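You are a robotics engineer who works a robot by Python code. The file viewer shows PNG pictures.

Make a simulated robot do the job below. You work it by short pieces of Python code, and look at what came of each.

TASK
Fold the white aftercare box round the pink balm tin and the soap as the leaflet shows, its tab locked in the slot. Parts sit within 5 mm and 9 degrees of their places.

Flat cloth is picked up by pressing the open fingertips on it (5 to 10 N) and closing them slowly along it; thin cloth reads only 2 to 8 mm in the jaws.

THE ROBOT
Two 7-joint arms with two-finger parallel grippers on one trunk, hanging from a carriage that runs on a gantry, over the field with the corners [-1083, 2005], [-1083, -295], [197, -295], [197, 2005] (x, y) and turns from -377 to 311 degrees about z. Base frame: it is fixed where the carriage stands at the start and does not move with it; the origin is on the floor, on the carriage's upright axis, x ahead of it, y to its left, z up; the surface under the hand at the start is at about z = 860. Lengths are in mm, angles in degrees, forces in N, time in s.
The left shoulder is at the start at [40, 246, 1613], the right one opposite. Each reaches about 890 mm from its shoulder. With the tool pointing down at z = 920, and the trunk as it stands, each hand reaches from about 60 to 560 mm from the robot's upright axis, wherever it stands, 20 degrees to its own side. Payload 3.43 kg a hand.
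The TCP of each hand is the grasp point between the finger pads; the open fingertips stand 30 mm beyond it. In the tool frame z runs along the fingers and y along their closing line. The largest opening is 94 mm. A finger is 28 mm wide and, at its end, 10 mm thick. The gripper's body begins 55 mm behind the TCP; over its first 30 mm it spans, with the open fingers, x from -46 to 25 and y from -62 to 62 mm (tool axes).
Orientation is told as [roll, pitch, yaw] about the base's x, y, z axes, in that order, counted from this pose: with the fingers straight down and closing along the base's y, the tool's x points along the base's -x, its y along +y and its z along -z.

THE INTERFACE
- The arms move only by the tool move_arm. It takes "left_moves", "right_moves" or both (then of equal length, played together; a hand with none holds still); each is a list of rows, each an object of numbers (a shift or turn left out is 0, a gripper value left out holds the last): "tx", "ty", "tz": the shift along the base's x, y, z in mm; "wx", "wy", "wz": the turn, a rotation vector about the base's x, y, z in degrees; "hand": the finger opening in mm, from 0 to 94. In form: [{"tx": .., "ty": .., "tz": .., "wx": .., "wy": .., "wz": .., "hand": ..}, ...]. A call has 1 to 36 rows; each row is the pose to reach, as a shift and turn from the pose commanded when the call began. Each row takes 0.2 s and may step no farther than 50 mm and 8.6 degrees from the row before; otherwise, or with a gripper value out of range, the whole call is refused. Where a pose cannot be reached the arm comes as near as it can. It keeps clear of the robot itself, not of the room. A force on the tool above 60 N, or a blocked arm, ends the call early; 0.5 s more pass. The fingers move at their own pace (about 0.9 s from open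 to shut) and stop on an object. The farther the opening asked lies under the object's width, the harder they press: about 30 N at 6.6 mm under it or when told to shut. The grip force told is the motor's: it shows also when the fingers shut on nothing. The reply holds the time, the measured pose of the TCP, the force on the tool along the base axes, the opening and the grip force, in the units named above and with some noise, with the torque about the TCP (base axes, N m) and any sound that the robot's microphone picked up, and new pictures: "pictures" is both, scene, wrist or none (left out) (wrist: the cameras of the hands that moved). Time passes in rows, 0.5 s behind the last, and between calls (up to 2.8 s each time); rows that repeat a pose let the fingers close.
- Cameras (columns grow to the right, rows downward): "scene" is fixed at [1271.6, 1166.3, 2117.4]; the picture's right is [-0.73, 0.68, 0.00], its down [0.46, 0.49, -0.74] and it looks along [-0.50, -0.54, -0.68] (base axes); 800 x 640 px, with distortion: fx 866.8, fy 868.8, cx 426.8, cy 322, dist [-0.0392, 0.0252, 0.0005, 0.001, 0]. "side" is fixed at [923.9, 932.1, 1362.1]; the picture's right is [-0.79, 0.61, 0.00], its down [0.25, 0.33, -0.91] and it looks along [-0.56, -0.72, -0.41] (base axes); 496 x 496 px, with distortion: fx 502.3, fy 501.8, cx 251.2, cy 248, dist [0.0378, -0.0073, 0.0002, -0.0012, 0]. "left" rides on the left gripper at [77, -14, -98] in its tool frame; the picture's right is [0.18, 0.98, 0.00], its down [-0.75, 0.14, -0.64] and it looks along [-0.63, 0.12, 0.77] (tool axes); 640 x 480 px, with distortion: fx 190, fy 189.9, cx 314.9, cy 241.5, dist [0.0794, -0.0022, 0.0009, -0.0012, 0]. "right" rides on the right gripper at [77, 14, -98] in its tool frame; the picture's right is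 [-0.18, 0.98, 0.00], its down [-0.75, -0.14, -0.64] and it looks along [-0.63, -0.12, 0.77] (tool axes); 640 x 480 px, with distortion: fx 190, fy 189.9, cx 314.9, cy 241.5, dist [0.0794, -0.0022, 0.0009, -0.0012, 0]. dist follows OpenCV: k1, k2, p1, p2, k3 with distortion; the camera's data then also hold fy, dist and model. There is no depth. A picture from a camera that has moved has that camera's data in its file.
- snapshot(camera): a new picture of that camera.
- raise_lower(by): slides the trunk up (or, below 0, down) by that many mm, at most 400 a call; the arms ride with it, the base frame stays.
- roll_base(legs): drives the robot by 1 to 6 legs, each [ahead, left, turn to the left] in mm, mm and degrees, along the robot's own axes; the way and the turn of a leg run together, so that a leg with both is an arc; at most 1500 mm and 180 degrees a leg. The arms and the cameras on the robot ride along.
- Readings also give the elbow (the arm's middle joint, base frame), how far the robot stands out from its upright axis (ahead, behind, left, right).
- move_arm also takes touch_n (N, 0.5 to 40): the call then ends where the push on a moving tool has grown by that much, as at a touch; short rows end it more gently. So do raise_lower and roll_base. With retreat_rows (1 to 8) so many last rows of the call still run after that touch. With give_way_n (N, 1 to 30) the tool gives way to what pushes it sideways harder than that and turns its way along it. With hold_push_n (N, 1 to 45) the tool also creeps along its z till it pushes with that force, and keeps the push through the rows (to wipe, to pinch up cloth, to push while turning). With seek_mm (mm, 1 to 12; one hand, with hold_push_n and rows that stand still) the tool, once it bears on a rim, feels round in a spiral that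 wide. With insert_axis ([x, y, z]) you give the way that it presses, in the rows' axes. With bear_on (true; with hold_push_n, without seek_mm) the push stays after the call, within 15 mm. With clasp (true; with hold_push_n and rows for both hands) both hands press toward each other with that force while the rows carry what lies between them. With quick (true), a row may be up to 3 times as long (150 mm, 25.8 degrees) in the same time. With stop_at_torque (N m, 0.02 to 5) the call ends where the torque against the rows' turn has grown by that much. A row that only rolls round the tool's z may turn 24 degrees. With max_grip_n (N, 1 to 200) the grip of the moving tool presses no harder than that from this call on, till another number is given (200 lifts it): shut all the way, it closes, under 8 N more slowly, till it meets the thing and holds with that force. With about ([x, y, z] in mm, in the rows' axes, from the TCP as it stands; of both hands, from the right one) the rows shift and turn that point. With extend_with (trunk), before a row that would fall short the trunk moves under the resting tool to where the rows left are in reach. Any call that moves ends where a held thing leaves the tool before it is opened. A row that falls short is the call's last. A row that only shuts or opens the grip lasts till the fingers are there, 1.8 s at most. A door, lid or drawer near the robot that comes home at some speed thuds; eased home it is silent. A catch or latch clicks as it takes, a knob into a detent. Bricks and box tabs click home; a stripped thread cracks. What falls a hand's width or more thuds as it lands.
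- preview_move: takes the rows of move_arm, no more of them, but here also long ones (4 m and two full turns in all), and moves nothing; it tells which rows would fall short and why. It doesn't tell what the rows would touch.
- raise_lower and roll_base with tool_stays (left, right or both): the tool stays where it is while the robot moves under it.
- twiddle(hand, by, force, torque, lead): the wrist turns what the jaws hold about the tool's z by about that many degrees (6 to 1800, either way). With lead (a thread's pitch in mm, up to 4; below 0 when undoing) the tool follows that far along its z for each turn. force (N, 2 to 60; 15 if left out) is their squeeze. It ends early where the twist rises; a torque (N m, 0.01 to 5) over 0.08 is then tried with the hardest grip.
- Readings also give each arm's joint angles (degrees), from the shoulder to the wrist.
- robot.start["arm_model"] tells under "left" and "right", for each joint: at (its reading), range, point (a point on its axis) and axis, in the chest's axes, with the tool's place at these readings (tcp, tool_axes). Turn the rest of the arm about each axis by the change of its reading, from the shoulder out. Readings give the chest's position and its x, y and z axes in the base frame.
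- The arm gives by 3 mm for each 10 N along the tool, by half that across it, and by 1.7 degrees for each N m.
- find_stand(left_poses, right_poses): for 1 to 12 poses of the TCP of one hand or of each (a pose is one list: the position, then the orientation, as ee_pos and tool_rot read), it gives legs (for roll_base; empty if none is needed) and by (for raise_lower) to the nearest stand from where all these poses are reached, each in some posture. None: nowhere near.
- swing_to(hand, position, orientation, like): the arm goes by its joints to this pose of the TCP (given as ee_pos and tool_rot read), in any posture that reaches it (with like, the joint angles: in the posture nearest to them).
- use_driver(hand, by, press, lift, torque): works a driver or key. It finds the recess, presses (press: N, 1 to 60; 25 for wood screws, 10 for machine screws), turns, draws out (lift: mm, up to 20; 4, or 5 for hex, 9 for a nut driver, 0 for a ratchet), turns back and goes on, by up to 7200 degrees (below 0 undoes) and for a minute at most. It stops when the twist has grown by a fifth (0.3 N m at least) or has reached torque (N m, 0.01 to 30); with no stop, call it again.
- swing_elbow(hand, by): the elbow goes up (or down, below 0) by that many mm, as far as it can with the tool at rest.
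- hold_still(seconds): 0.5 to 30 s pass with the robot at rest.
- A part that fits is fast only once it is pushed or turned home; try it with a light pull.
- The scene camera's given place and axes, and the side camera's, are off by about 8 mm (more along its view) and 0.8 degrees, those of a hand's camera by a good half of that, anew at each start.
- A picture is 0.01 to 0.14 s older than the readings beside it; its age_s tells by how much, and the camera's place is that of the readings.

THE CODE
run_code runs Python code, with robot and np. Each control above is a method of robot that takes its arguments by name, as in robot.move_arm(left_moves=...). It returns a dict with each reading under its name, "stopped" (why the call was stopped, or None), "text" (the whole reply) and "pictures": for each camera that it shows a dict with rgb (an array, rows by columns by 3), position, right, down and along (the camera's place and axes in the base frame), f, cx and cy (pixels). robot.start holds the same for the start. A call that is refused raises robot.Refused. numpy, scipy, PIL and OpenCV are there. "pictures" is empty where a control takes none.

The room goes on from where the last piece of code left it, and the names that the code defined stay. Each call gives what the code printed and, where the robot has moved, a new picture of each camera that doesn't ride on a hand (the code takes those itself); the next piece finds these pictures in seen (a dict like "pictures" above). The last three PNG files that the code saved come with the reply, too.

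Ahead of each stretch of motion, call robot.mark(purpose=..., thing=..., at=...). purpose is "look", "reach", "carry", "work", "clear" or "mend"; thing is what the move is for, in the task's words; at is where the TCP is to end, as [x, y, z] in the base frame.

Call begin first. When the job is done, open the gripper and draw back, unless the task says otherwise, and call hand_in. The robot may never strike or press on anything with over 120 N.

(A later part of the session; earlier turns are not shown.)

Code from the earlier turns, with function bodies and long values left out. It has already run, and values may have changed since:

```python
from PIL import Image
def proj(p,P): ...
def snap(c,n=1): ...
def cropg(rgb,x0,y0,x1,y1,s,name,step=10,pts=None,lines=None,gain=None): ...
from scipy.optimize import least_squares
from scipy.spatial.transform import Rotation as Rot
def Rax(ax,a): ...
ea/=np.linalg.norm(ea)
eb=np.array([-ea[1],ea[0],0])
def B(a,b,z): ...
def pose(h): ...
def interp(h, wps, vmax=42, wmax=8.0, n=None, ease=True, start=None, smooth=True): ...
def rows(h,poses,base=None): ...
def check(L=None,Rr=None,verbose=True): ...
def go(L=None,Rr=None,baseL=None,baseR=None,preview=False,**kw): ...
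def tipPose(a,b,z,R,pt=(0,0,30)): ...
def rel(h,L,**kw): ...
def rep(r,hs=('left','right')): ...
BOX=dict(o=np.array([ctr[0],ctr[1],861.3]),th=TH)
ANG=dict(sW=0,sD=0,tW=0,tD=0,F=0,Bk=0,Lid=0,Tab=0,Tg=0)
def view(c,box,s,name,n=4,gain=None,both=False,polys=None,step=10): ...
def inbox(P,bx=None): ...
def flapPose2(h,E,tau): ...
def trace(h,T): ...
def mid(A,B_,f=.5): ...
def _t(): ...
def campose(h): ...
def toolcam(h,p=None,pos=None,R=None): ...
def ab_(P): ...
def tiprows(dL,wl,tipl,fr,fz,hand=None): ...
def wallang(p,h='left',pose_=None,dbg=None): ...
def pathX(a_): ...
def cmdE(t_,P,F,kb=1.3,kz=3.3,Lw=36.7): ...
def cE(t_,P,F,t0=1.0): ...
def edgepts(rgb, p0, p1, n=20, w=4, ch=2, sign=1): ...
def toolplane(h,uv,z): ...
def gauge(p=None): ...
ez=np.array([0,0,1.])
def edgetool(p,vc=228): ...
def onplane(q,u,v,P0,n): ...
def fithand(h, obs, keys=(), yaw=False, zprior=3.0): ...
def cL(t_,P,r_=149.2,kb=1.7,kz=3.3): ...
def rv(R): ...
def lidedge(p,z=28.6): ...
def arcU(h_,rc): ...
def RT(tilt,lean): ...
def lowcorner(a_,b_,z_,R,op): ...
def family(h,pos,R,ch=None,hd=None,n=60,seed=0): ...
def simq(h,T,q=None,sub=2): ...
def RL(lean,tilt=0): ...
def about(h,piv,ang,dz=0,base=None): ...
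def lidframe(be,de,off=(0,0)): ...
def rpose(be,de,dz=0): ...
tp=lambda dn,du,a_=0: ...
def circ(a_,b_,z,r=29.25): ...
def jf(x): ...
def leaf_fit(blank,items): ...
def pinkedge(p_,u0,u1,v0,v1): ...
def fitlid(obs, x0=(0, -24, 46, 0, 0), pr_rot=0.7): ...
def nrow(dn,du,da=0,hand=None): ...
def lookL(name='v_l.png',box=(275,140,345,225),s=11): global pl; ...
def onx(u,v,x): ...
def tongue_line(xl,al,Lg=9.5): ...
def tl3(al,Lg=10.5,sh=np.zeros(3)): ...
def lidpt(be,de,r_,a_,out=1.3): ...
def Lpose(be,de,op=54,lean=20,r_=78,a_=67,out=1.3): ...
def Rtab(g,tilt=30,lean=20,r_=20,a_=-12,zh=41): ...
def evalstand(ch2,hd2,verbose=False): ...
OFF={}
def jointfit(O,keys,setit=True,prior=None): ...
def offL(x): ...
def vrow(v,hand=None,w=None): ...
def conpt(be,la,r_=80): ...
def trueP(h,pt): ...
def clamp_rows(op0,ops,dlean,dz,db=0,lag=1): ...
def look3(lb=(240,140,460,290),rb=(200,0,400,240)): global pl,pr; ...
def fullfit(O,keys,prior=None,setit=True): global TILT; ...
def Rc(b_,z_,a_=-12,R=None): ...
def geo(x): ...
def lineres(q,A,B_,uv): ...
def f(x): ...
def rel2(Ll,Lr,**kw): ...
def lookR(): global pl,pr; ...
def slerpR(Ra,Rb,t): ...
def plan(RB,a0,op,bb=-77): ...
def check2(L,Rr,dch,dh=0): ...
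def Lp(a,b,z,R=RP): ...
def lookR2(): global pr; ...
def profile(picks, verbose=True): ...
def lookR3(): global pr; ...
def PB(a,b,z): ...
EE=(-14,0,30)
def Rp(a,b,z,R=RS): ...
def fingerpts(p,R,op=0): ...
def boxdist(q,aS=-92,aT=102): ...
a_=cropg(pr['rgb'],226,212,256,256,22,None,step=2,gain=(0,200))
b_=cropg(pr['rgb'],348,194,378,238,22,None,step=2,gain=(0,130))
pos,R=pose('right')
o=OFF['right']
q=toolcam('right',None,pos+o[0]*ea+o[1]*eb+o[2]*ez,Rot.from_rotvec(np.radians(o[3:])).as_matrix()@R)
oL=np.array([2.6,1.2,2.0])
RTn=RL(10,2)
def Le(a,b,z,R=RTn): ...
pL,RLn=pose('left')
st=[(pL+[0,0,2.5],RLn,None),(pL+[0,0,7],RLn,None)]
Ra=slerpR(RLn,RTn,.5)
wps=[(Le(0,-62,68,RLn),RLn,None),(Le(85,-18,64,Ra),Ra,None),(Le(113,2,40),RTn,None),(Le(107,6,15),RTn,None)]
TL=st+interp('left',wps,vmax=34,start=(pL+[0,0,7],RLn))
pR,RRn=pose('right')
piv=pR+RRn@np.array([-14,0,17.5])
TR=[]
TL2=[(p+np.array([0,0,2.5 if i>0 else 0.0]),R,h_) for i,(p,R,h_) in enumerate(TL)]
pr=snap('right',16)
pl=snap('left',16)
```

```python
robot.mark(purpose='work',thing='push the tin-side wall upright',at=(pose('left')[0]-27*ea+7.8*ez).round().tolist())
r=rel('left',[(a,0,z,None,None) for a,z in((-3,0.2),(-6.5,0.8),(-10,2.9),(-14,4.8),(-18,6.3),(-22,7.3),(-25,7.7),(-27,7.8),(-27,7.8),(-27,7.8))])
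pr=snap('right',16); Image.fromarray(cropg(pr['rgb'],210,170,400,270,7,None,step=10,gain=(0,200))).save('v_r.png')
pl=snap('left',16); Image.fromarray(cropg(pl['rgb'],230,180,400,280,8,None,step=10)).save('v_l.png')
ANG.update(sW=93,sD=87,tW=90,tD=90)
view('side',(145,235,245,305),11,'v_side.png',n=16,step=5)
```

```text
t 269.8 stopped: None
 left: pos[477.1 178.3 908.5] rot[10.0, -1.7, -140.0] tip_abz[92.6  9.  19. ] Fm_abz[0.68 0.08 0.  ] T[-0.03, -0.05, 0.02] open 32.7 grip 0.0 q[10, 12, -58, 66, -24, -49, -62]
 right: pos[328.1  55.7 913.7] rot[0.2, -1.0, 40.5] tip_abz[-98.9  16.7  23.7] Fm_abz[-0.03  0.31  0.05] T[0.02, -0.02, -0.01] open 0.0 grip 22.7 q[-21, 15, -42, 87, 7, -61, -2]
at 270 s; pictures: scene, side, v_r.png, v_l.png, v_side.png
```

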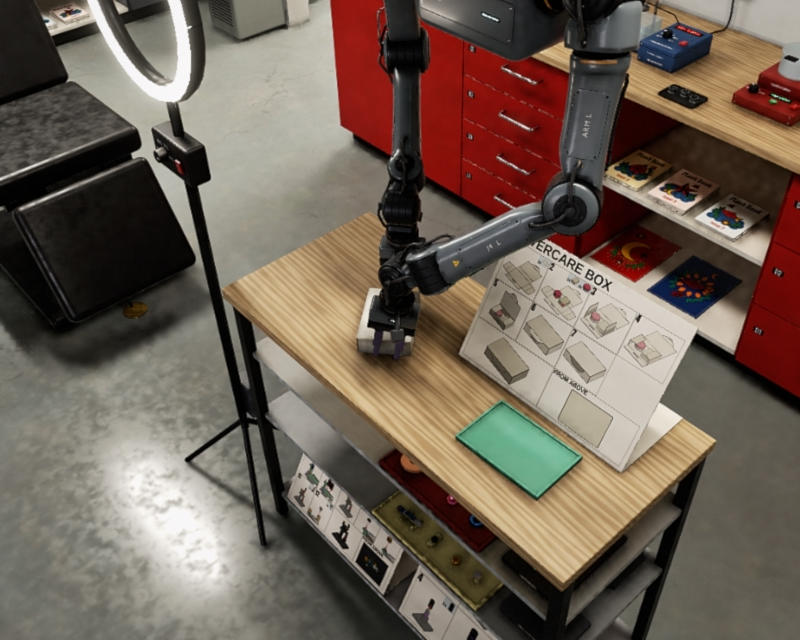

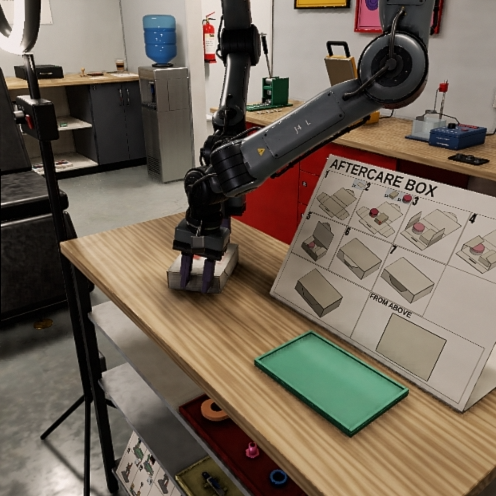

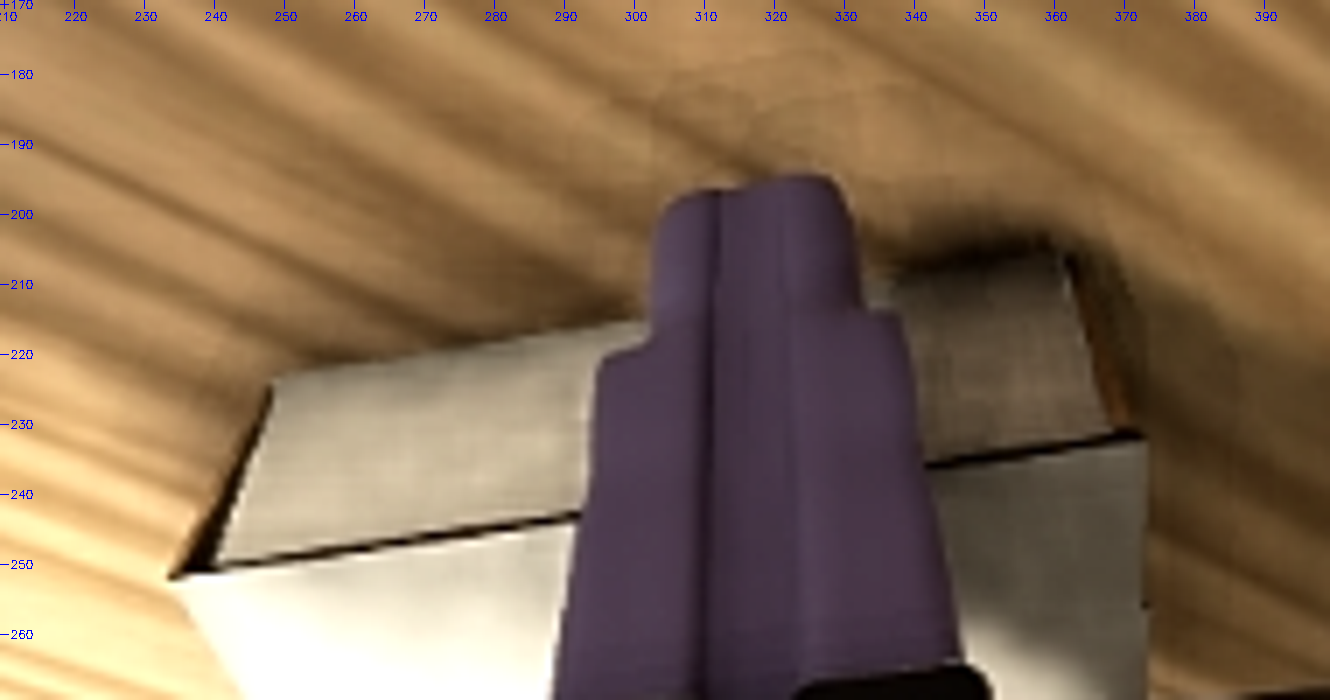

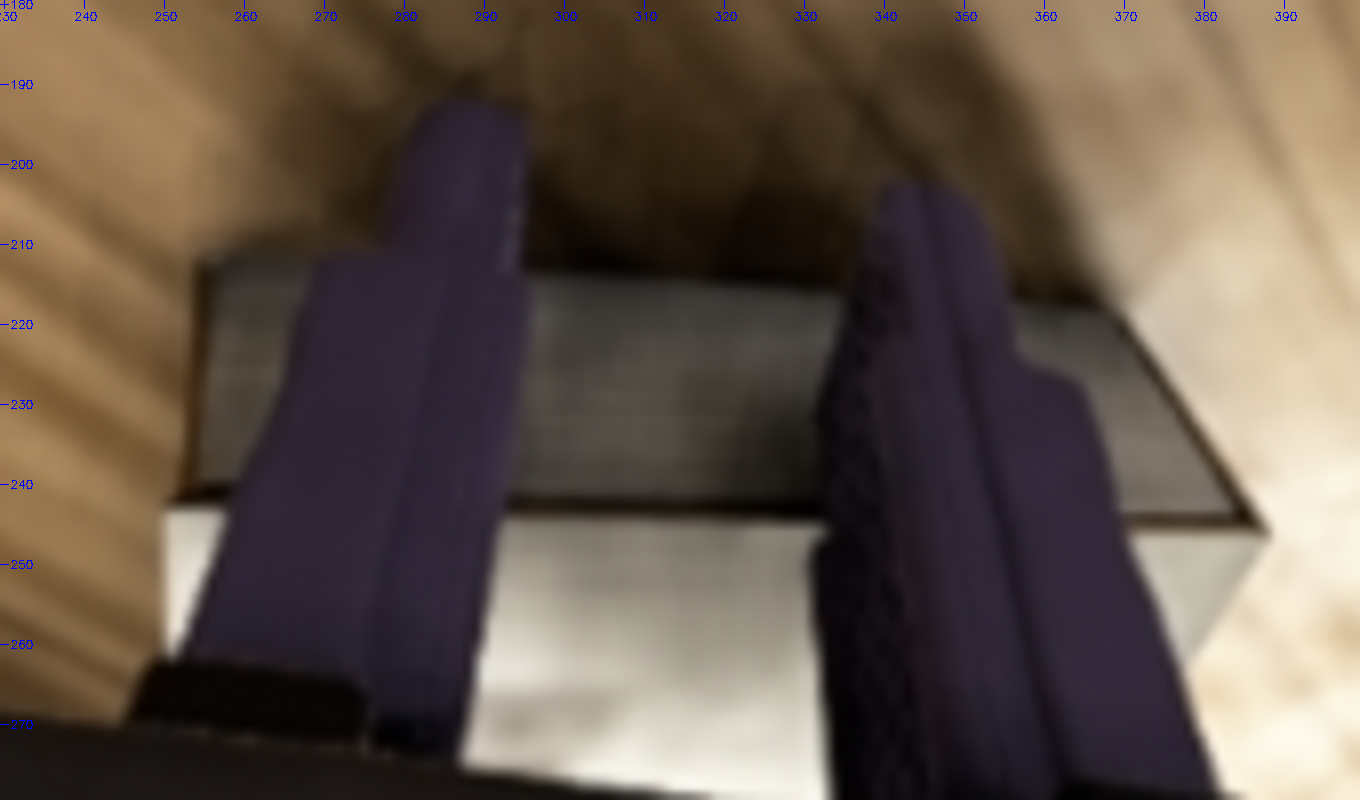

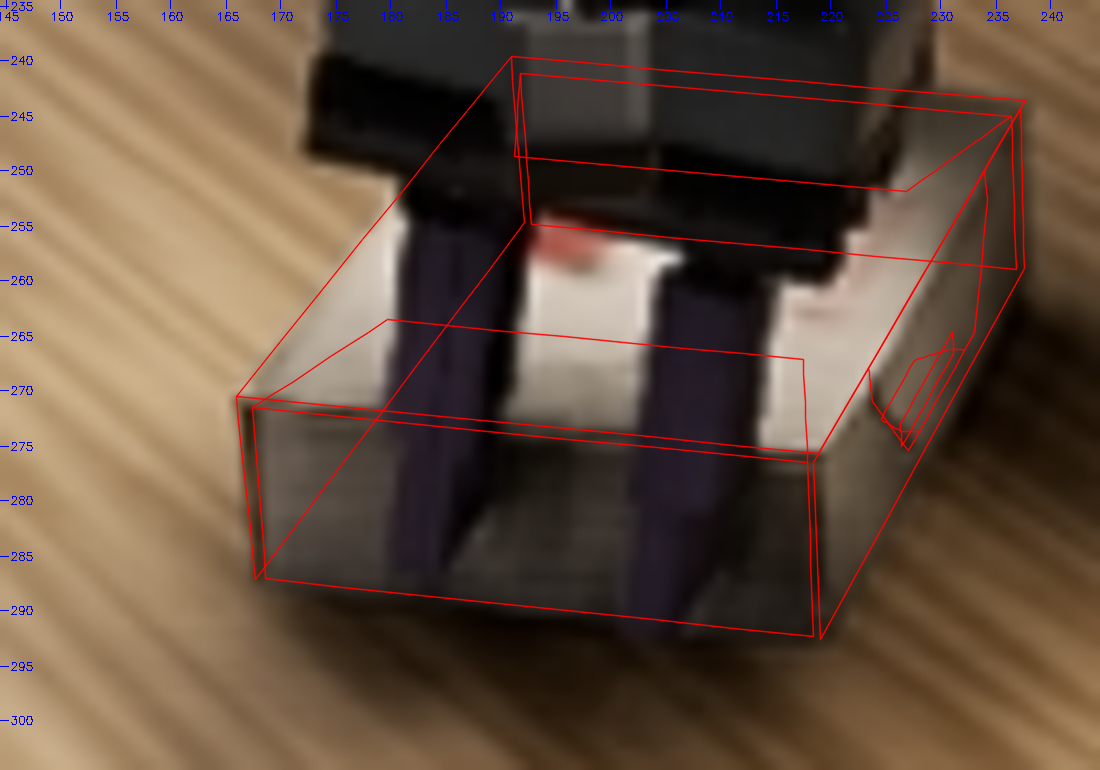

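```python
robot.mark(purpose='clear',thing='the folded aftercare box',at=(pose('left')[0]+24*ea+14*ez).round().tolist())
Ll=[(2,0,0,None,None),(8,0,2,None,None),(16,0,7,None,60),(24,0,14,None,60)]
Lr=[(-2,0,0,None,None),(-8,0,2,None,60),(-16,0,7,None,60),(-24,0,14,None,60)]
r=rel2(Ll,Lr)
pr=snap('right',24); Image.fromarray(cropg(pr['rgb'],220,190,400,285,7,None,step=10,gain=(0,200))).save('v_r.png')
pl=snap('left',24); Image.fromarray(cropg(pl['rgb'],230,190,400,285,8,None,step=10)).save('v_l.png')
view('side',(145,225,255,305),10,'v_side.png',n=16,step=5)
```

```text
t 271.2 stopped: None
 left: pos[496.2 192.8 923.2] rot[9.4, -1.8, -140.1] tip_abz[116.5   8.   33.6] F_abz[-0.51  0.17 -0.1 ] T[0.01, -0.01, -0.01] open 59.8 grip 0.1 q[10, 13, -53, 69, -28, -51, -62]
 right: pos[310.5  37.5 927.4] rot[0.2, -1.0, 40.5] tip_abz[-124.1   14.2   37.4] F_abz[0.27 0.16 0.9 ] T[0.03, 0.0, 0.01] open 59.8 grip 0.1 q[-24, 18, -42, 92, 7, -61, -2]
at 271 s; pictures: scene, side, v_r.png, v_l.png, v_side.png
```

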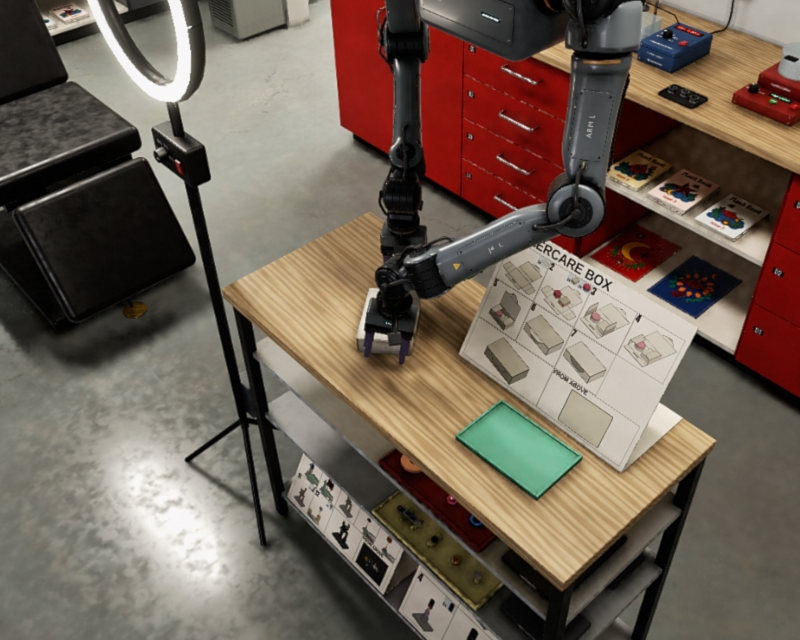

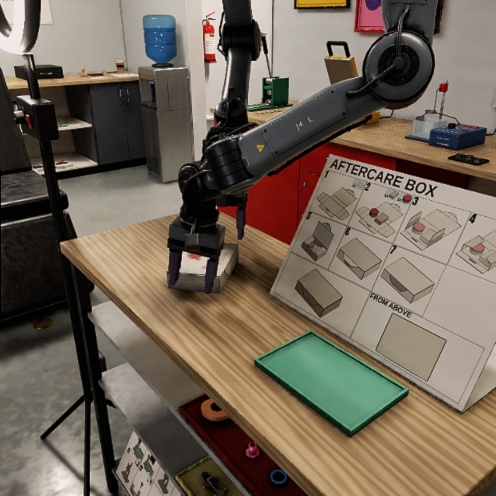

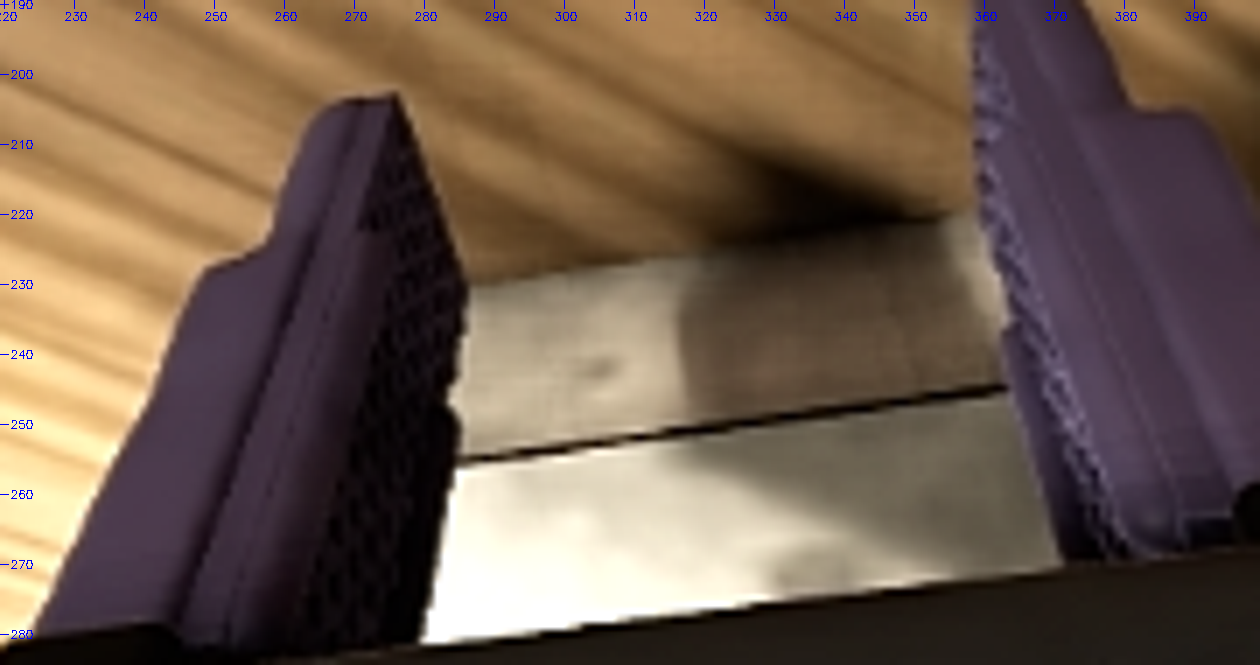

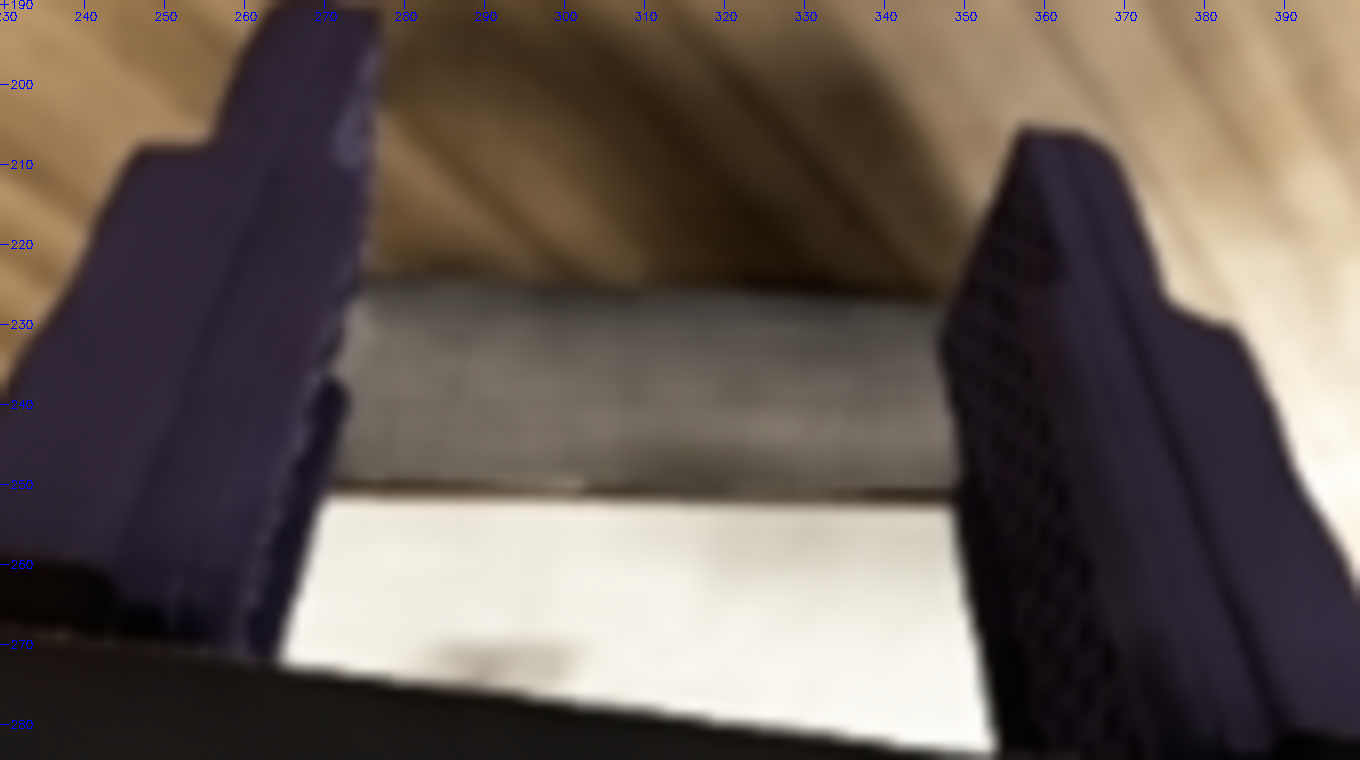

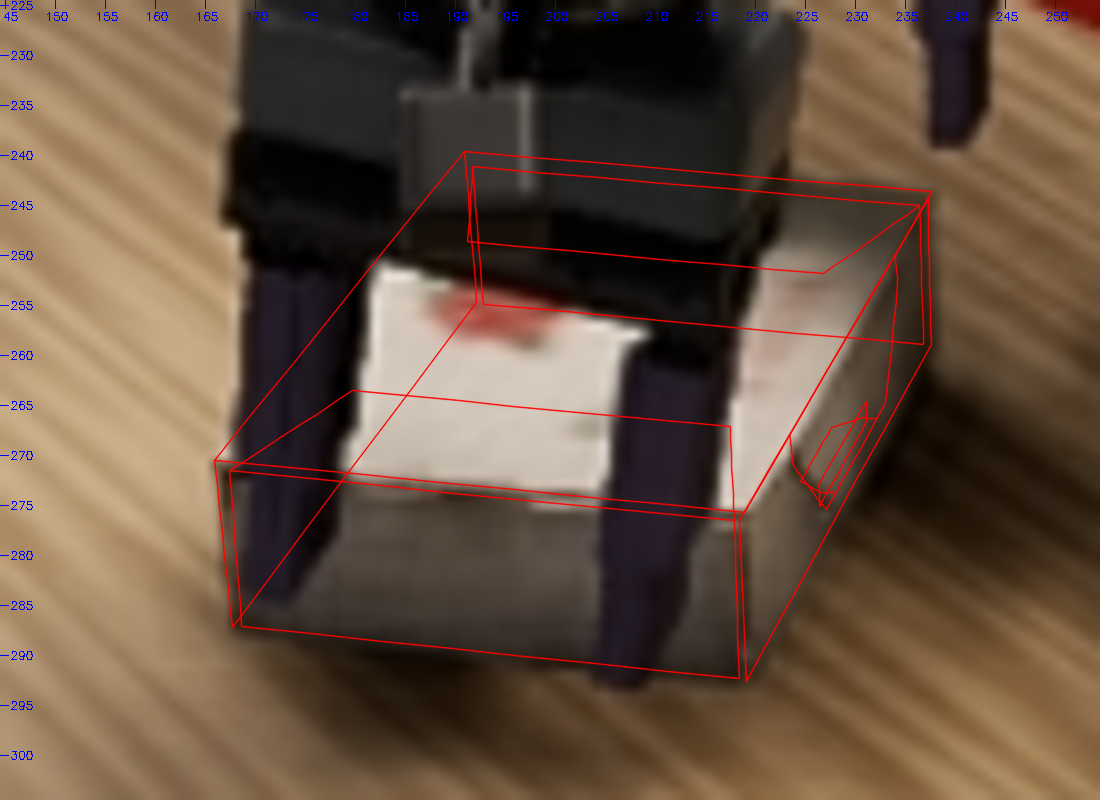

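```python
pl0=snap('left',48); pr0=snap('right',48)
r=robot.hold_still(seconds=6); rep(r)
pl1=snap('left',48); pr1=snap('right',48)
Image.fromarray(np.vstack([cropg(p['rgb'],270,218,350,260,14,None,step=5) for p in(pl0,pl1)])).save('v_l.png')
Image.fromarray(np.vstack([cropg(p['rgb'],284,216,364,262,14,None,step=5,gain=(0,200)) for p in(pr0,pr1)])).save('v_r.png')
for p in(pl0,pl1): print(p['rgb'][244:257,280:300].mean(axis=(1,2)).round())
for p in(pr0,pr1): print(p['rgb'][247:260,298:302].mean(axis=(1,2)).round())
```

```text
t 277.2 stopped: None
 left: pos[496.3 192.6 923.2] rot[9.4, -1.8, -140.1] tip_abz[116.5   7.8  33.6] Fm_abz[-0.12 -0.02 -0.1 ] T[0.02, -0.02, 0.0] open 59.8 grip 0.1 q[10, 13, -53, 69, -28, -51, -62]
 right: pos[310.6  37.7 927.4] rot[0.2, -1.0, 40.5] tip_abz[-123.9   14.3   37.4] Fm_abz[-0.01  0.01 -0.11] T[-0.02, 0.02, 0.0] open 59.8 grip 0.1 q[-24, 18, -42, 92, 7, -61, -2]
[108. 106. 105. 102. 100.  98.  82.  88. 147. 216. 230. 229. 230.]
[108. 107. 105. 102. 101. 101.  86.  92. 148. 215. 229. 228. 227.]
[137. 140. 143. 140. 138. 142.  67.  24. 180. 172. 166. 166. 164.]
[139. 141. 144. 143. 143. 144.  45.  59. 187. 172. 168. 168. 167.]
at 277 s; pictures: scene, side, v_l.png, v_r.png
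```

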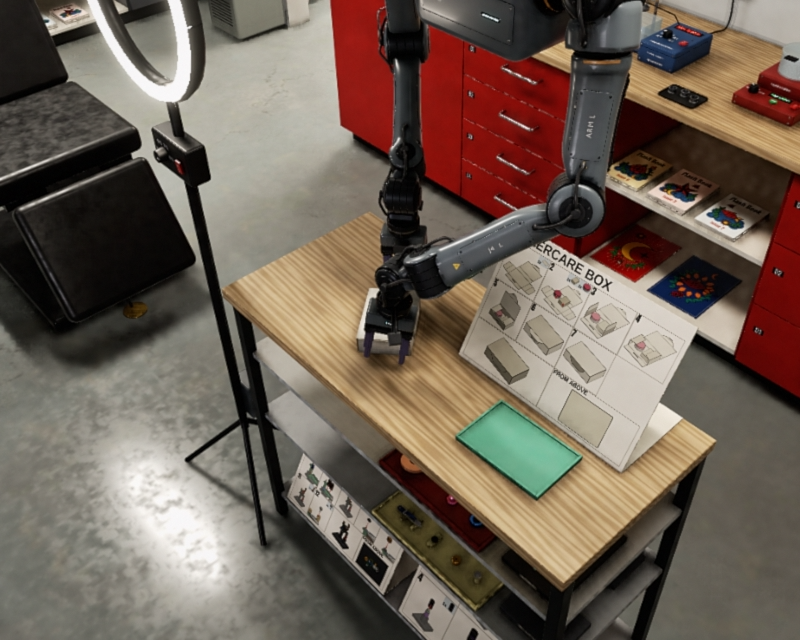

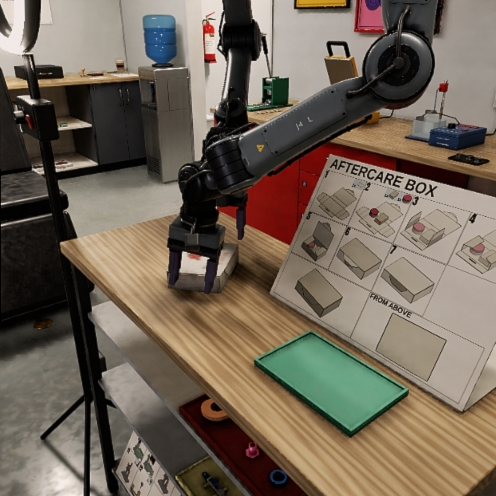

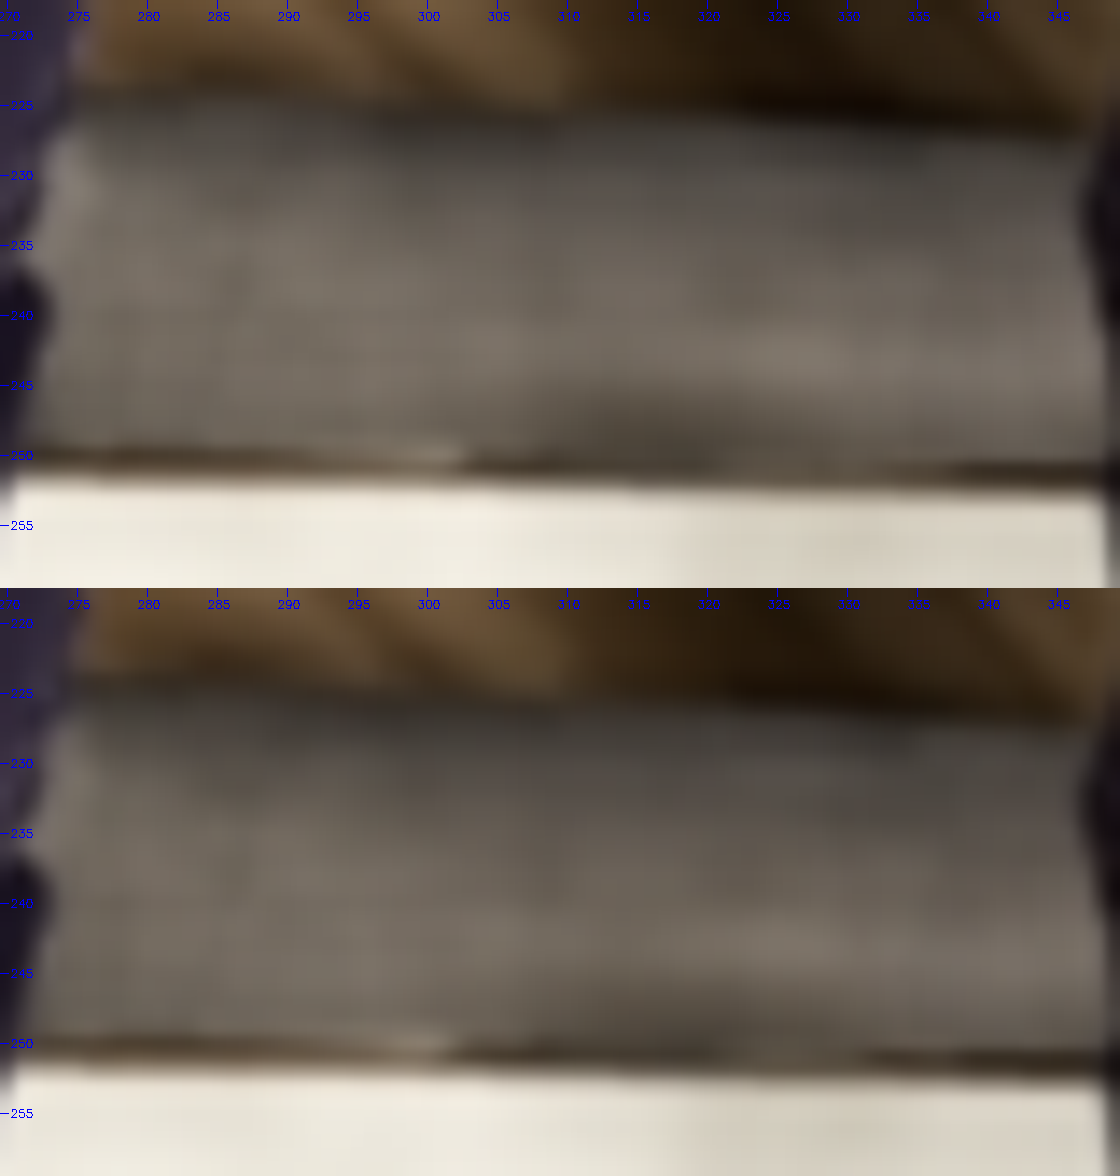

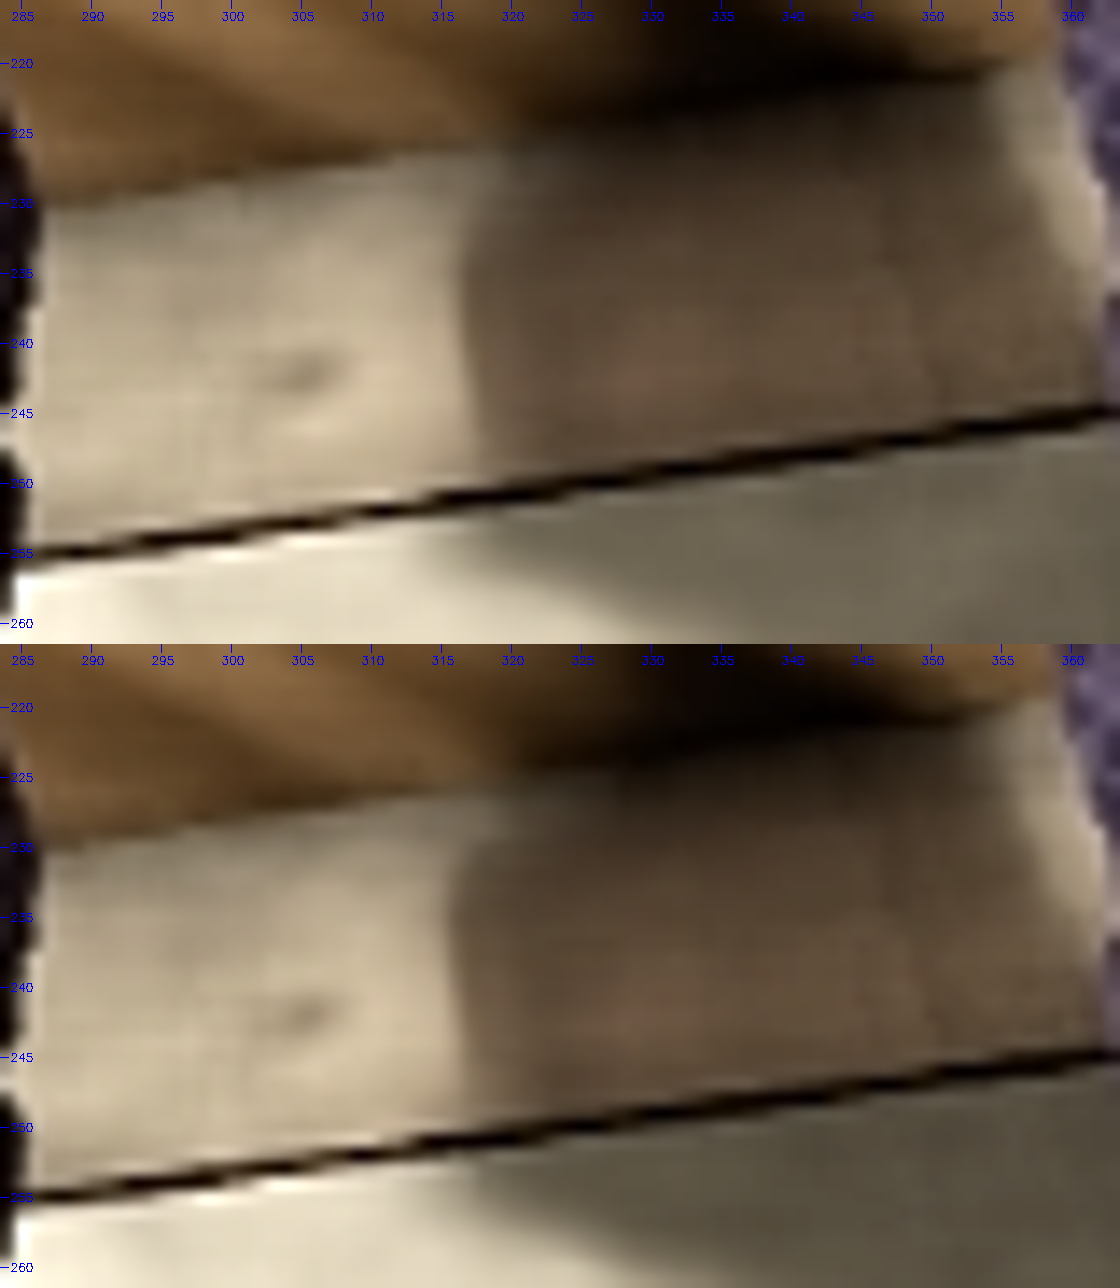

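```python
robot.mark(purpose='clear',thing='the folded aftercare box',at=(pose('left')[0]+35*ea+85*ez).round().tolist())
Ll=[(5,0,8,None,94),(14,0,28,None,94),(24,0,54,None,94),(32,0,75,None,94),(35,0,85,None,94)]
Lr=[(-5,1,8,None,94),(-14,4,28,None,94),(-24,8,54,None,94),(-32,11,75,None,94),(-35,12,85,None,94)]
TLx=[(pose('left')[0]+a*ea+b*eb+z*ez,pose('left')[1],94) for a,b,z,_,_ in Ll]; TRx=[(pose('right')[0]+a*ea+b*eb+z*ez,pose('right')[1],94) for a,b,z,_,_ in Lr]
mn=check(TLx,TRx)
if mn.min()>30:
    r=rel2(Ll,Lr)
    pr=snap('right',48); Image.fromarray(cropg(pr['rgb'],260,195,370,275,12,None,step=5,gain=(0,220))).save('v_r.png')
    pl=snap('left',48); Image.fromarray(cropg(pl['rgb'],260,195,370,275,12,None,step=5)).save('v_l.png')
    view('side',(155,230,245,300),8,'v_side.png',n=32,step=5,both=True)
```

```text
rows 5 clear leafL/leafR/arms [101. 177. 148.] ikerr 0.0 margin 31 q {'left': [8.0, 15.0, -39.0, 84.0, -49.0, -63.0, -53.0], 'right': [-31.0, 29.0, -47.0, 113.0, 15.0, -70.0, -1.0]}
t 278.7 stopped: None
 left: pos[ 523.6  215.4 1006.7] rot[9.5, -1.8, -140.1] tip_abz[152.    7.6 117.1] F_abz[ 0.15  0.79 -0.6 ] T[-0.02, 0.0, 0.02] open 93.3 grip 0.1 q[8, 16, -40, 84, -49, -62, -53]
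 right: pos[ 274.3   26.1 1011. ] rot[0.2, -1.0, 40.5] tip_abz[-159.1   28.8  121. ] F_abz[ 0.5  -0.03 -0.8 ] T[-0.01, 0.04, 0.01] open 94.1 grip 0.0 q[-30, 29, -48, 113, 16, -70, -1]
at 279 s; pictures: scene, side, v_r.png, v_l.png, v_side.png
```

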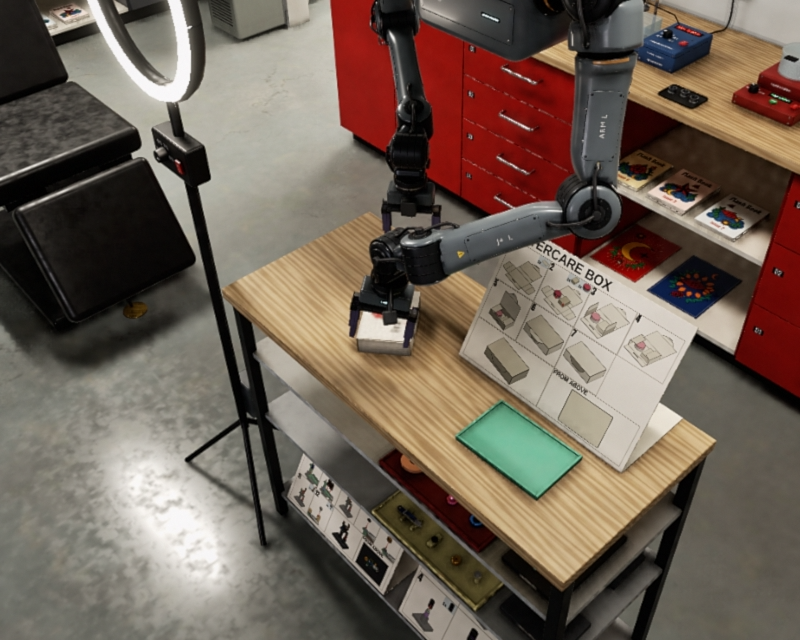

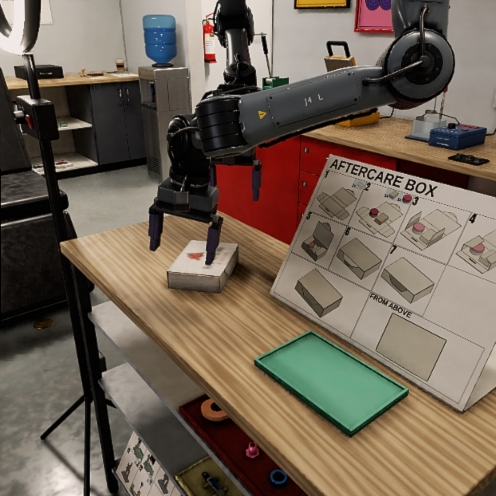

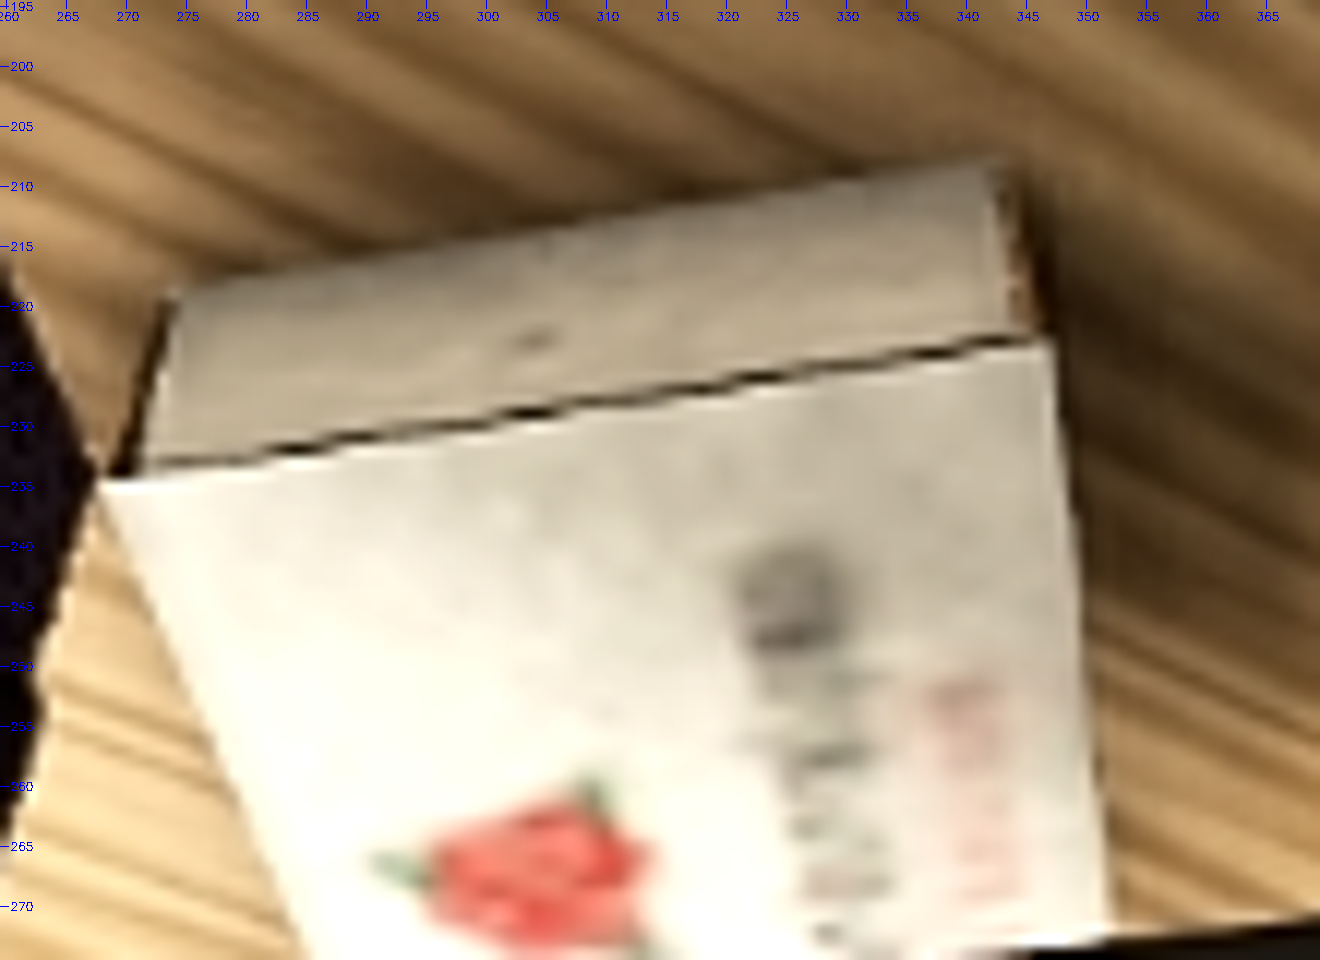

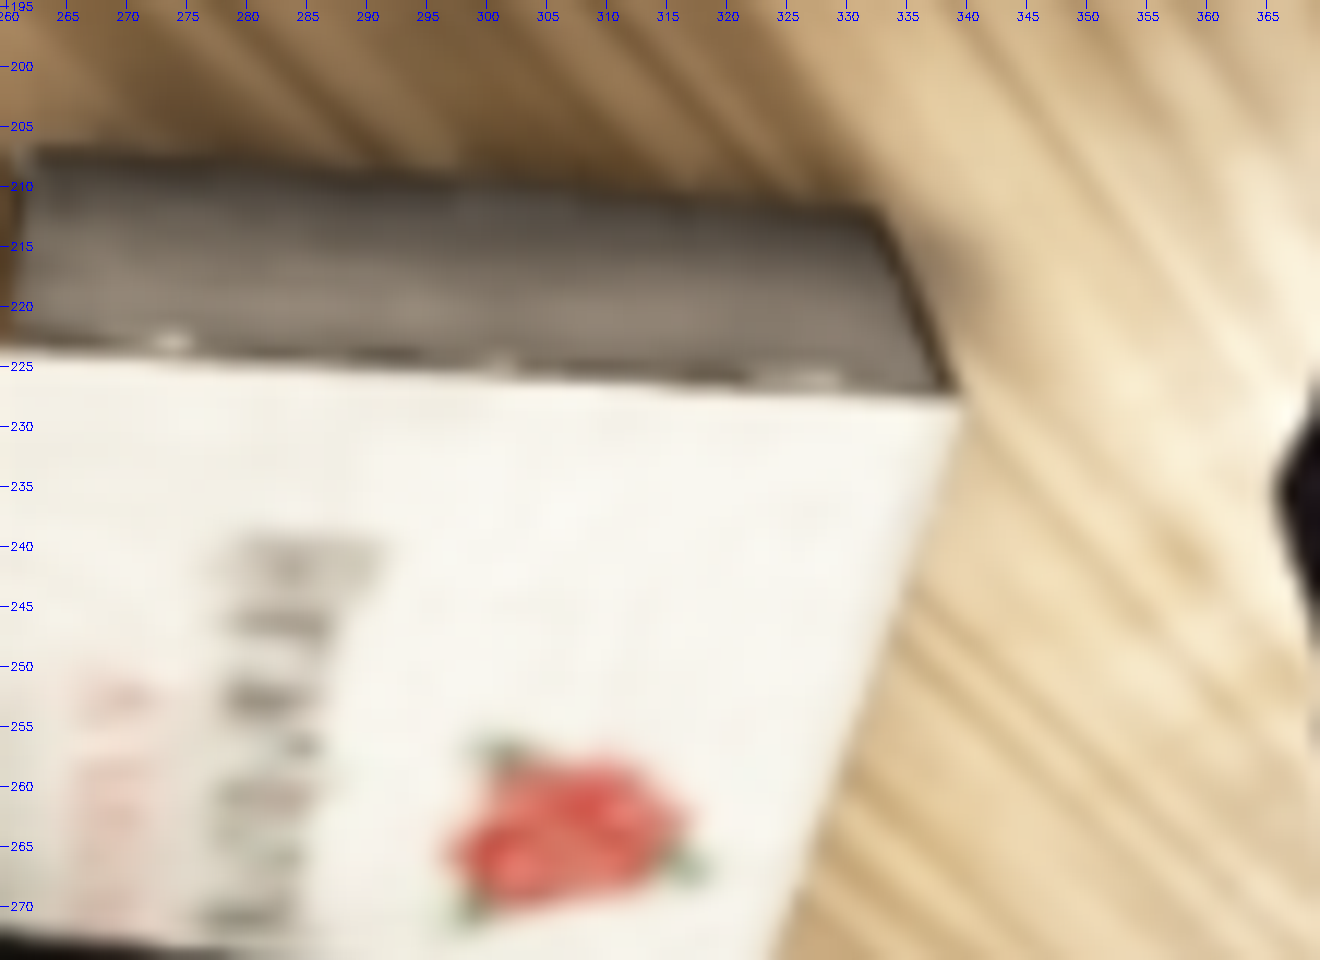

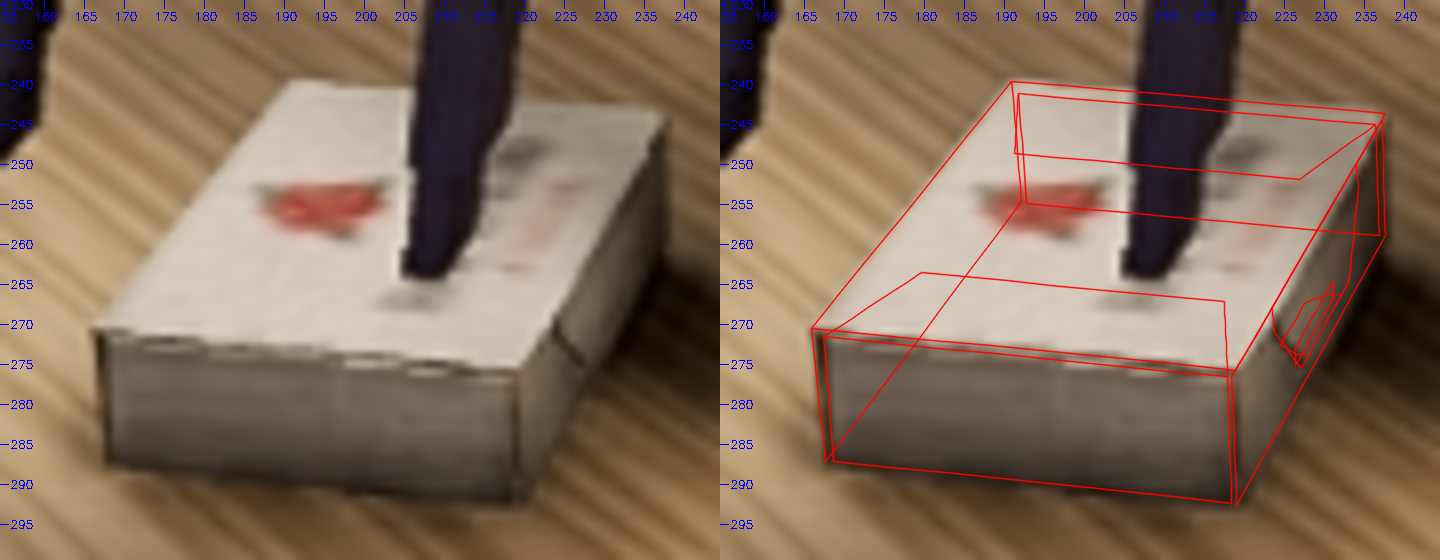

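```python
import cv2
K=np.array([[190,0,314.9],[0,189.9,241.5],[0,0,1.]]); Dd=np.array([0.0794,-0.0022,0.0009,-0.0012,0])
und=lambda p:cv2.undistortPoints(np.array(p,float).reshape(-1,1,2),K,Dd).reshape(-1,2)
H,_=cv2.findHomography(und([(266.5,61.7),(209.7,95),(16.5,59.7),(101,42.5)]),np.array([(53,0),(53,36.3),(-53,36.3),(-53,0)],float))
sm=H@np.r_[und([(125,63.3)])[0],1]; sm=sm[:2]/sm[2]; print('smudge b,r',sm.round(1))
pos,R=pose('right')
def cam(x): return toolcam('right',None,pos+x[0]*ea+x[1]*eb+x[2]*ez,Rot.from_rotvec(np.radians(x[3:6])).as_matrix()@R)
def wallpt(W,b,r_): w=np.radians(W); return B(-79.3-r_*np.cos(w)-0.65*np.sin(w),b,0.65+r_*np.sin(w)-0.65*np.cos(w))
def f(x,use):
    q=cam(x); res=[(proj(q,B(-80,-55.8+x[7],39.9))-[267.6,234.6])/.4,(proj(q,B(-80,55.8+x[7],39.9))-[347.3,222.9])/.4,
        (proj(q,wallpt(x[6],-53,0))-[274.1,219])/.4,(proj(q,wallpt(x[6],53,0))-[342,207.8])/.5,(x[:3]-[2,2,2])/3,x[3:6]/.7,[x[7]/1.0]]
    if 'e' in use:
        p0,p1=proj(q,wallpt(x[6],-53,0)),proj(q,wallpt(x[6],-53,30)); d=(p1-p0)/np.linalg.norm(p1-p0); e=np.array([271.0,232.5])-p0; res.append([(e[0]*d[1]-e[1]*d[0])/.3])
    if 's' in use: res.append((proj(q,wallpt(x[6],sm[0],sm[1]))-[303.7,222.9])/[1.0,.35])
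    return np.concatenate([np.ravel(t) for t in res])
for use in('e','s','es'):
    s=least_squares(f,[2,2,2,0,0,0,92,0],args=(use,)); sd=np.sqrt(np.diag(np.linalg.inv(s.jac.T@s.jac))); print(use,'W',s.x[6].round(1),'+-',sd[6].round(1),'shear',s.x[7].round(1),'rms',np.sqrt((s.fun**2).mean()).round(2))
print('box now',BOX)
for nm in('BOX_START','BOX00','BOXS','BOX0','o0'):
    if nm in globals(): print(nm,globals()[nm])
s0=robot.start['pictures']['scene']['rgb']; s1=snap('scene',8)['rgb']
Image.fromarray(np.hstack([s0[190:600,210:730],np.asarray(s1,np.uint8)[190:600,210:730]])).resize((1560,615),Image.LANCZOS).save('v_cmp.png')
```

```text
smudge b,r [-7.9 21.1]
e W 93.7 +- 2.4 shear 0.0 rms 0.33
s W 93.6 +- 2.1 shear -0.2 rms 0.54
es W 93.3 +- 1.6 shear -0.2 rms 0.53
box now {'o': array([414.77474648, 107.1238768 , 861.3       ]), 'th': np.float64(40.171701451889504)}
BOX0 {'o': array([410.22522467, 109.59896211, 861.3       ]), 'th': np.float64(39.04230449987676)}
at 279 s; pictures: v_cmp.png
```

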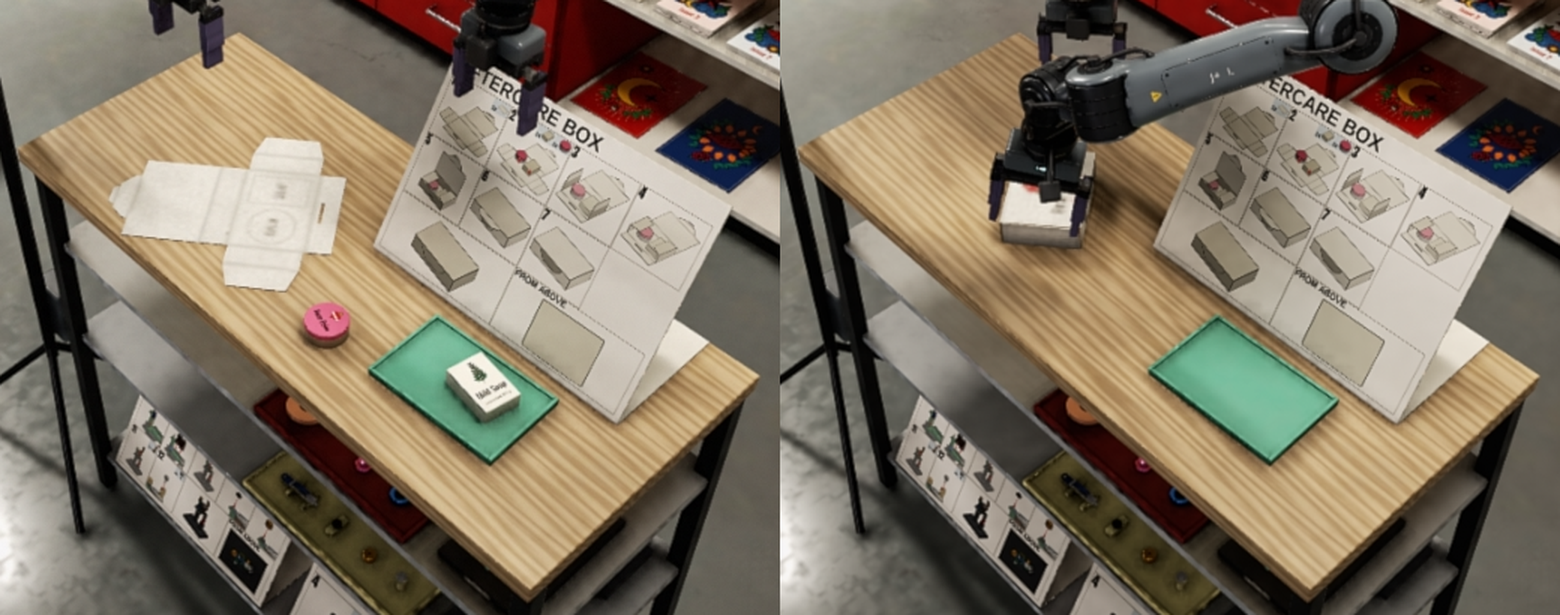

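Request:
hand_in()

```text
Handed in.
```

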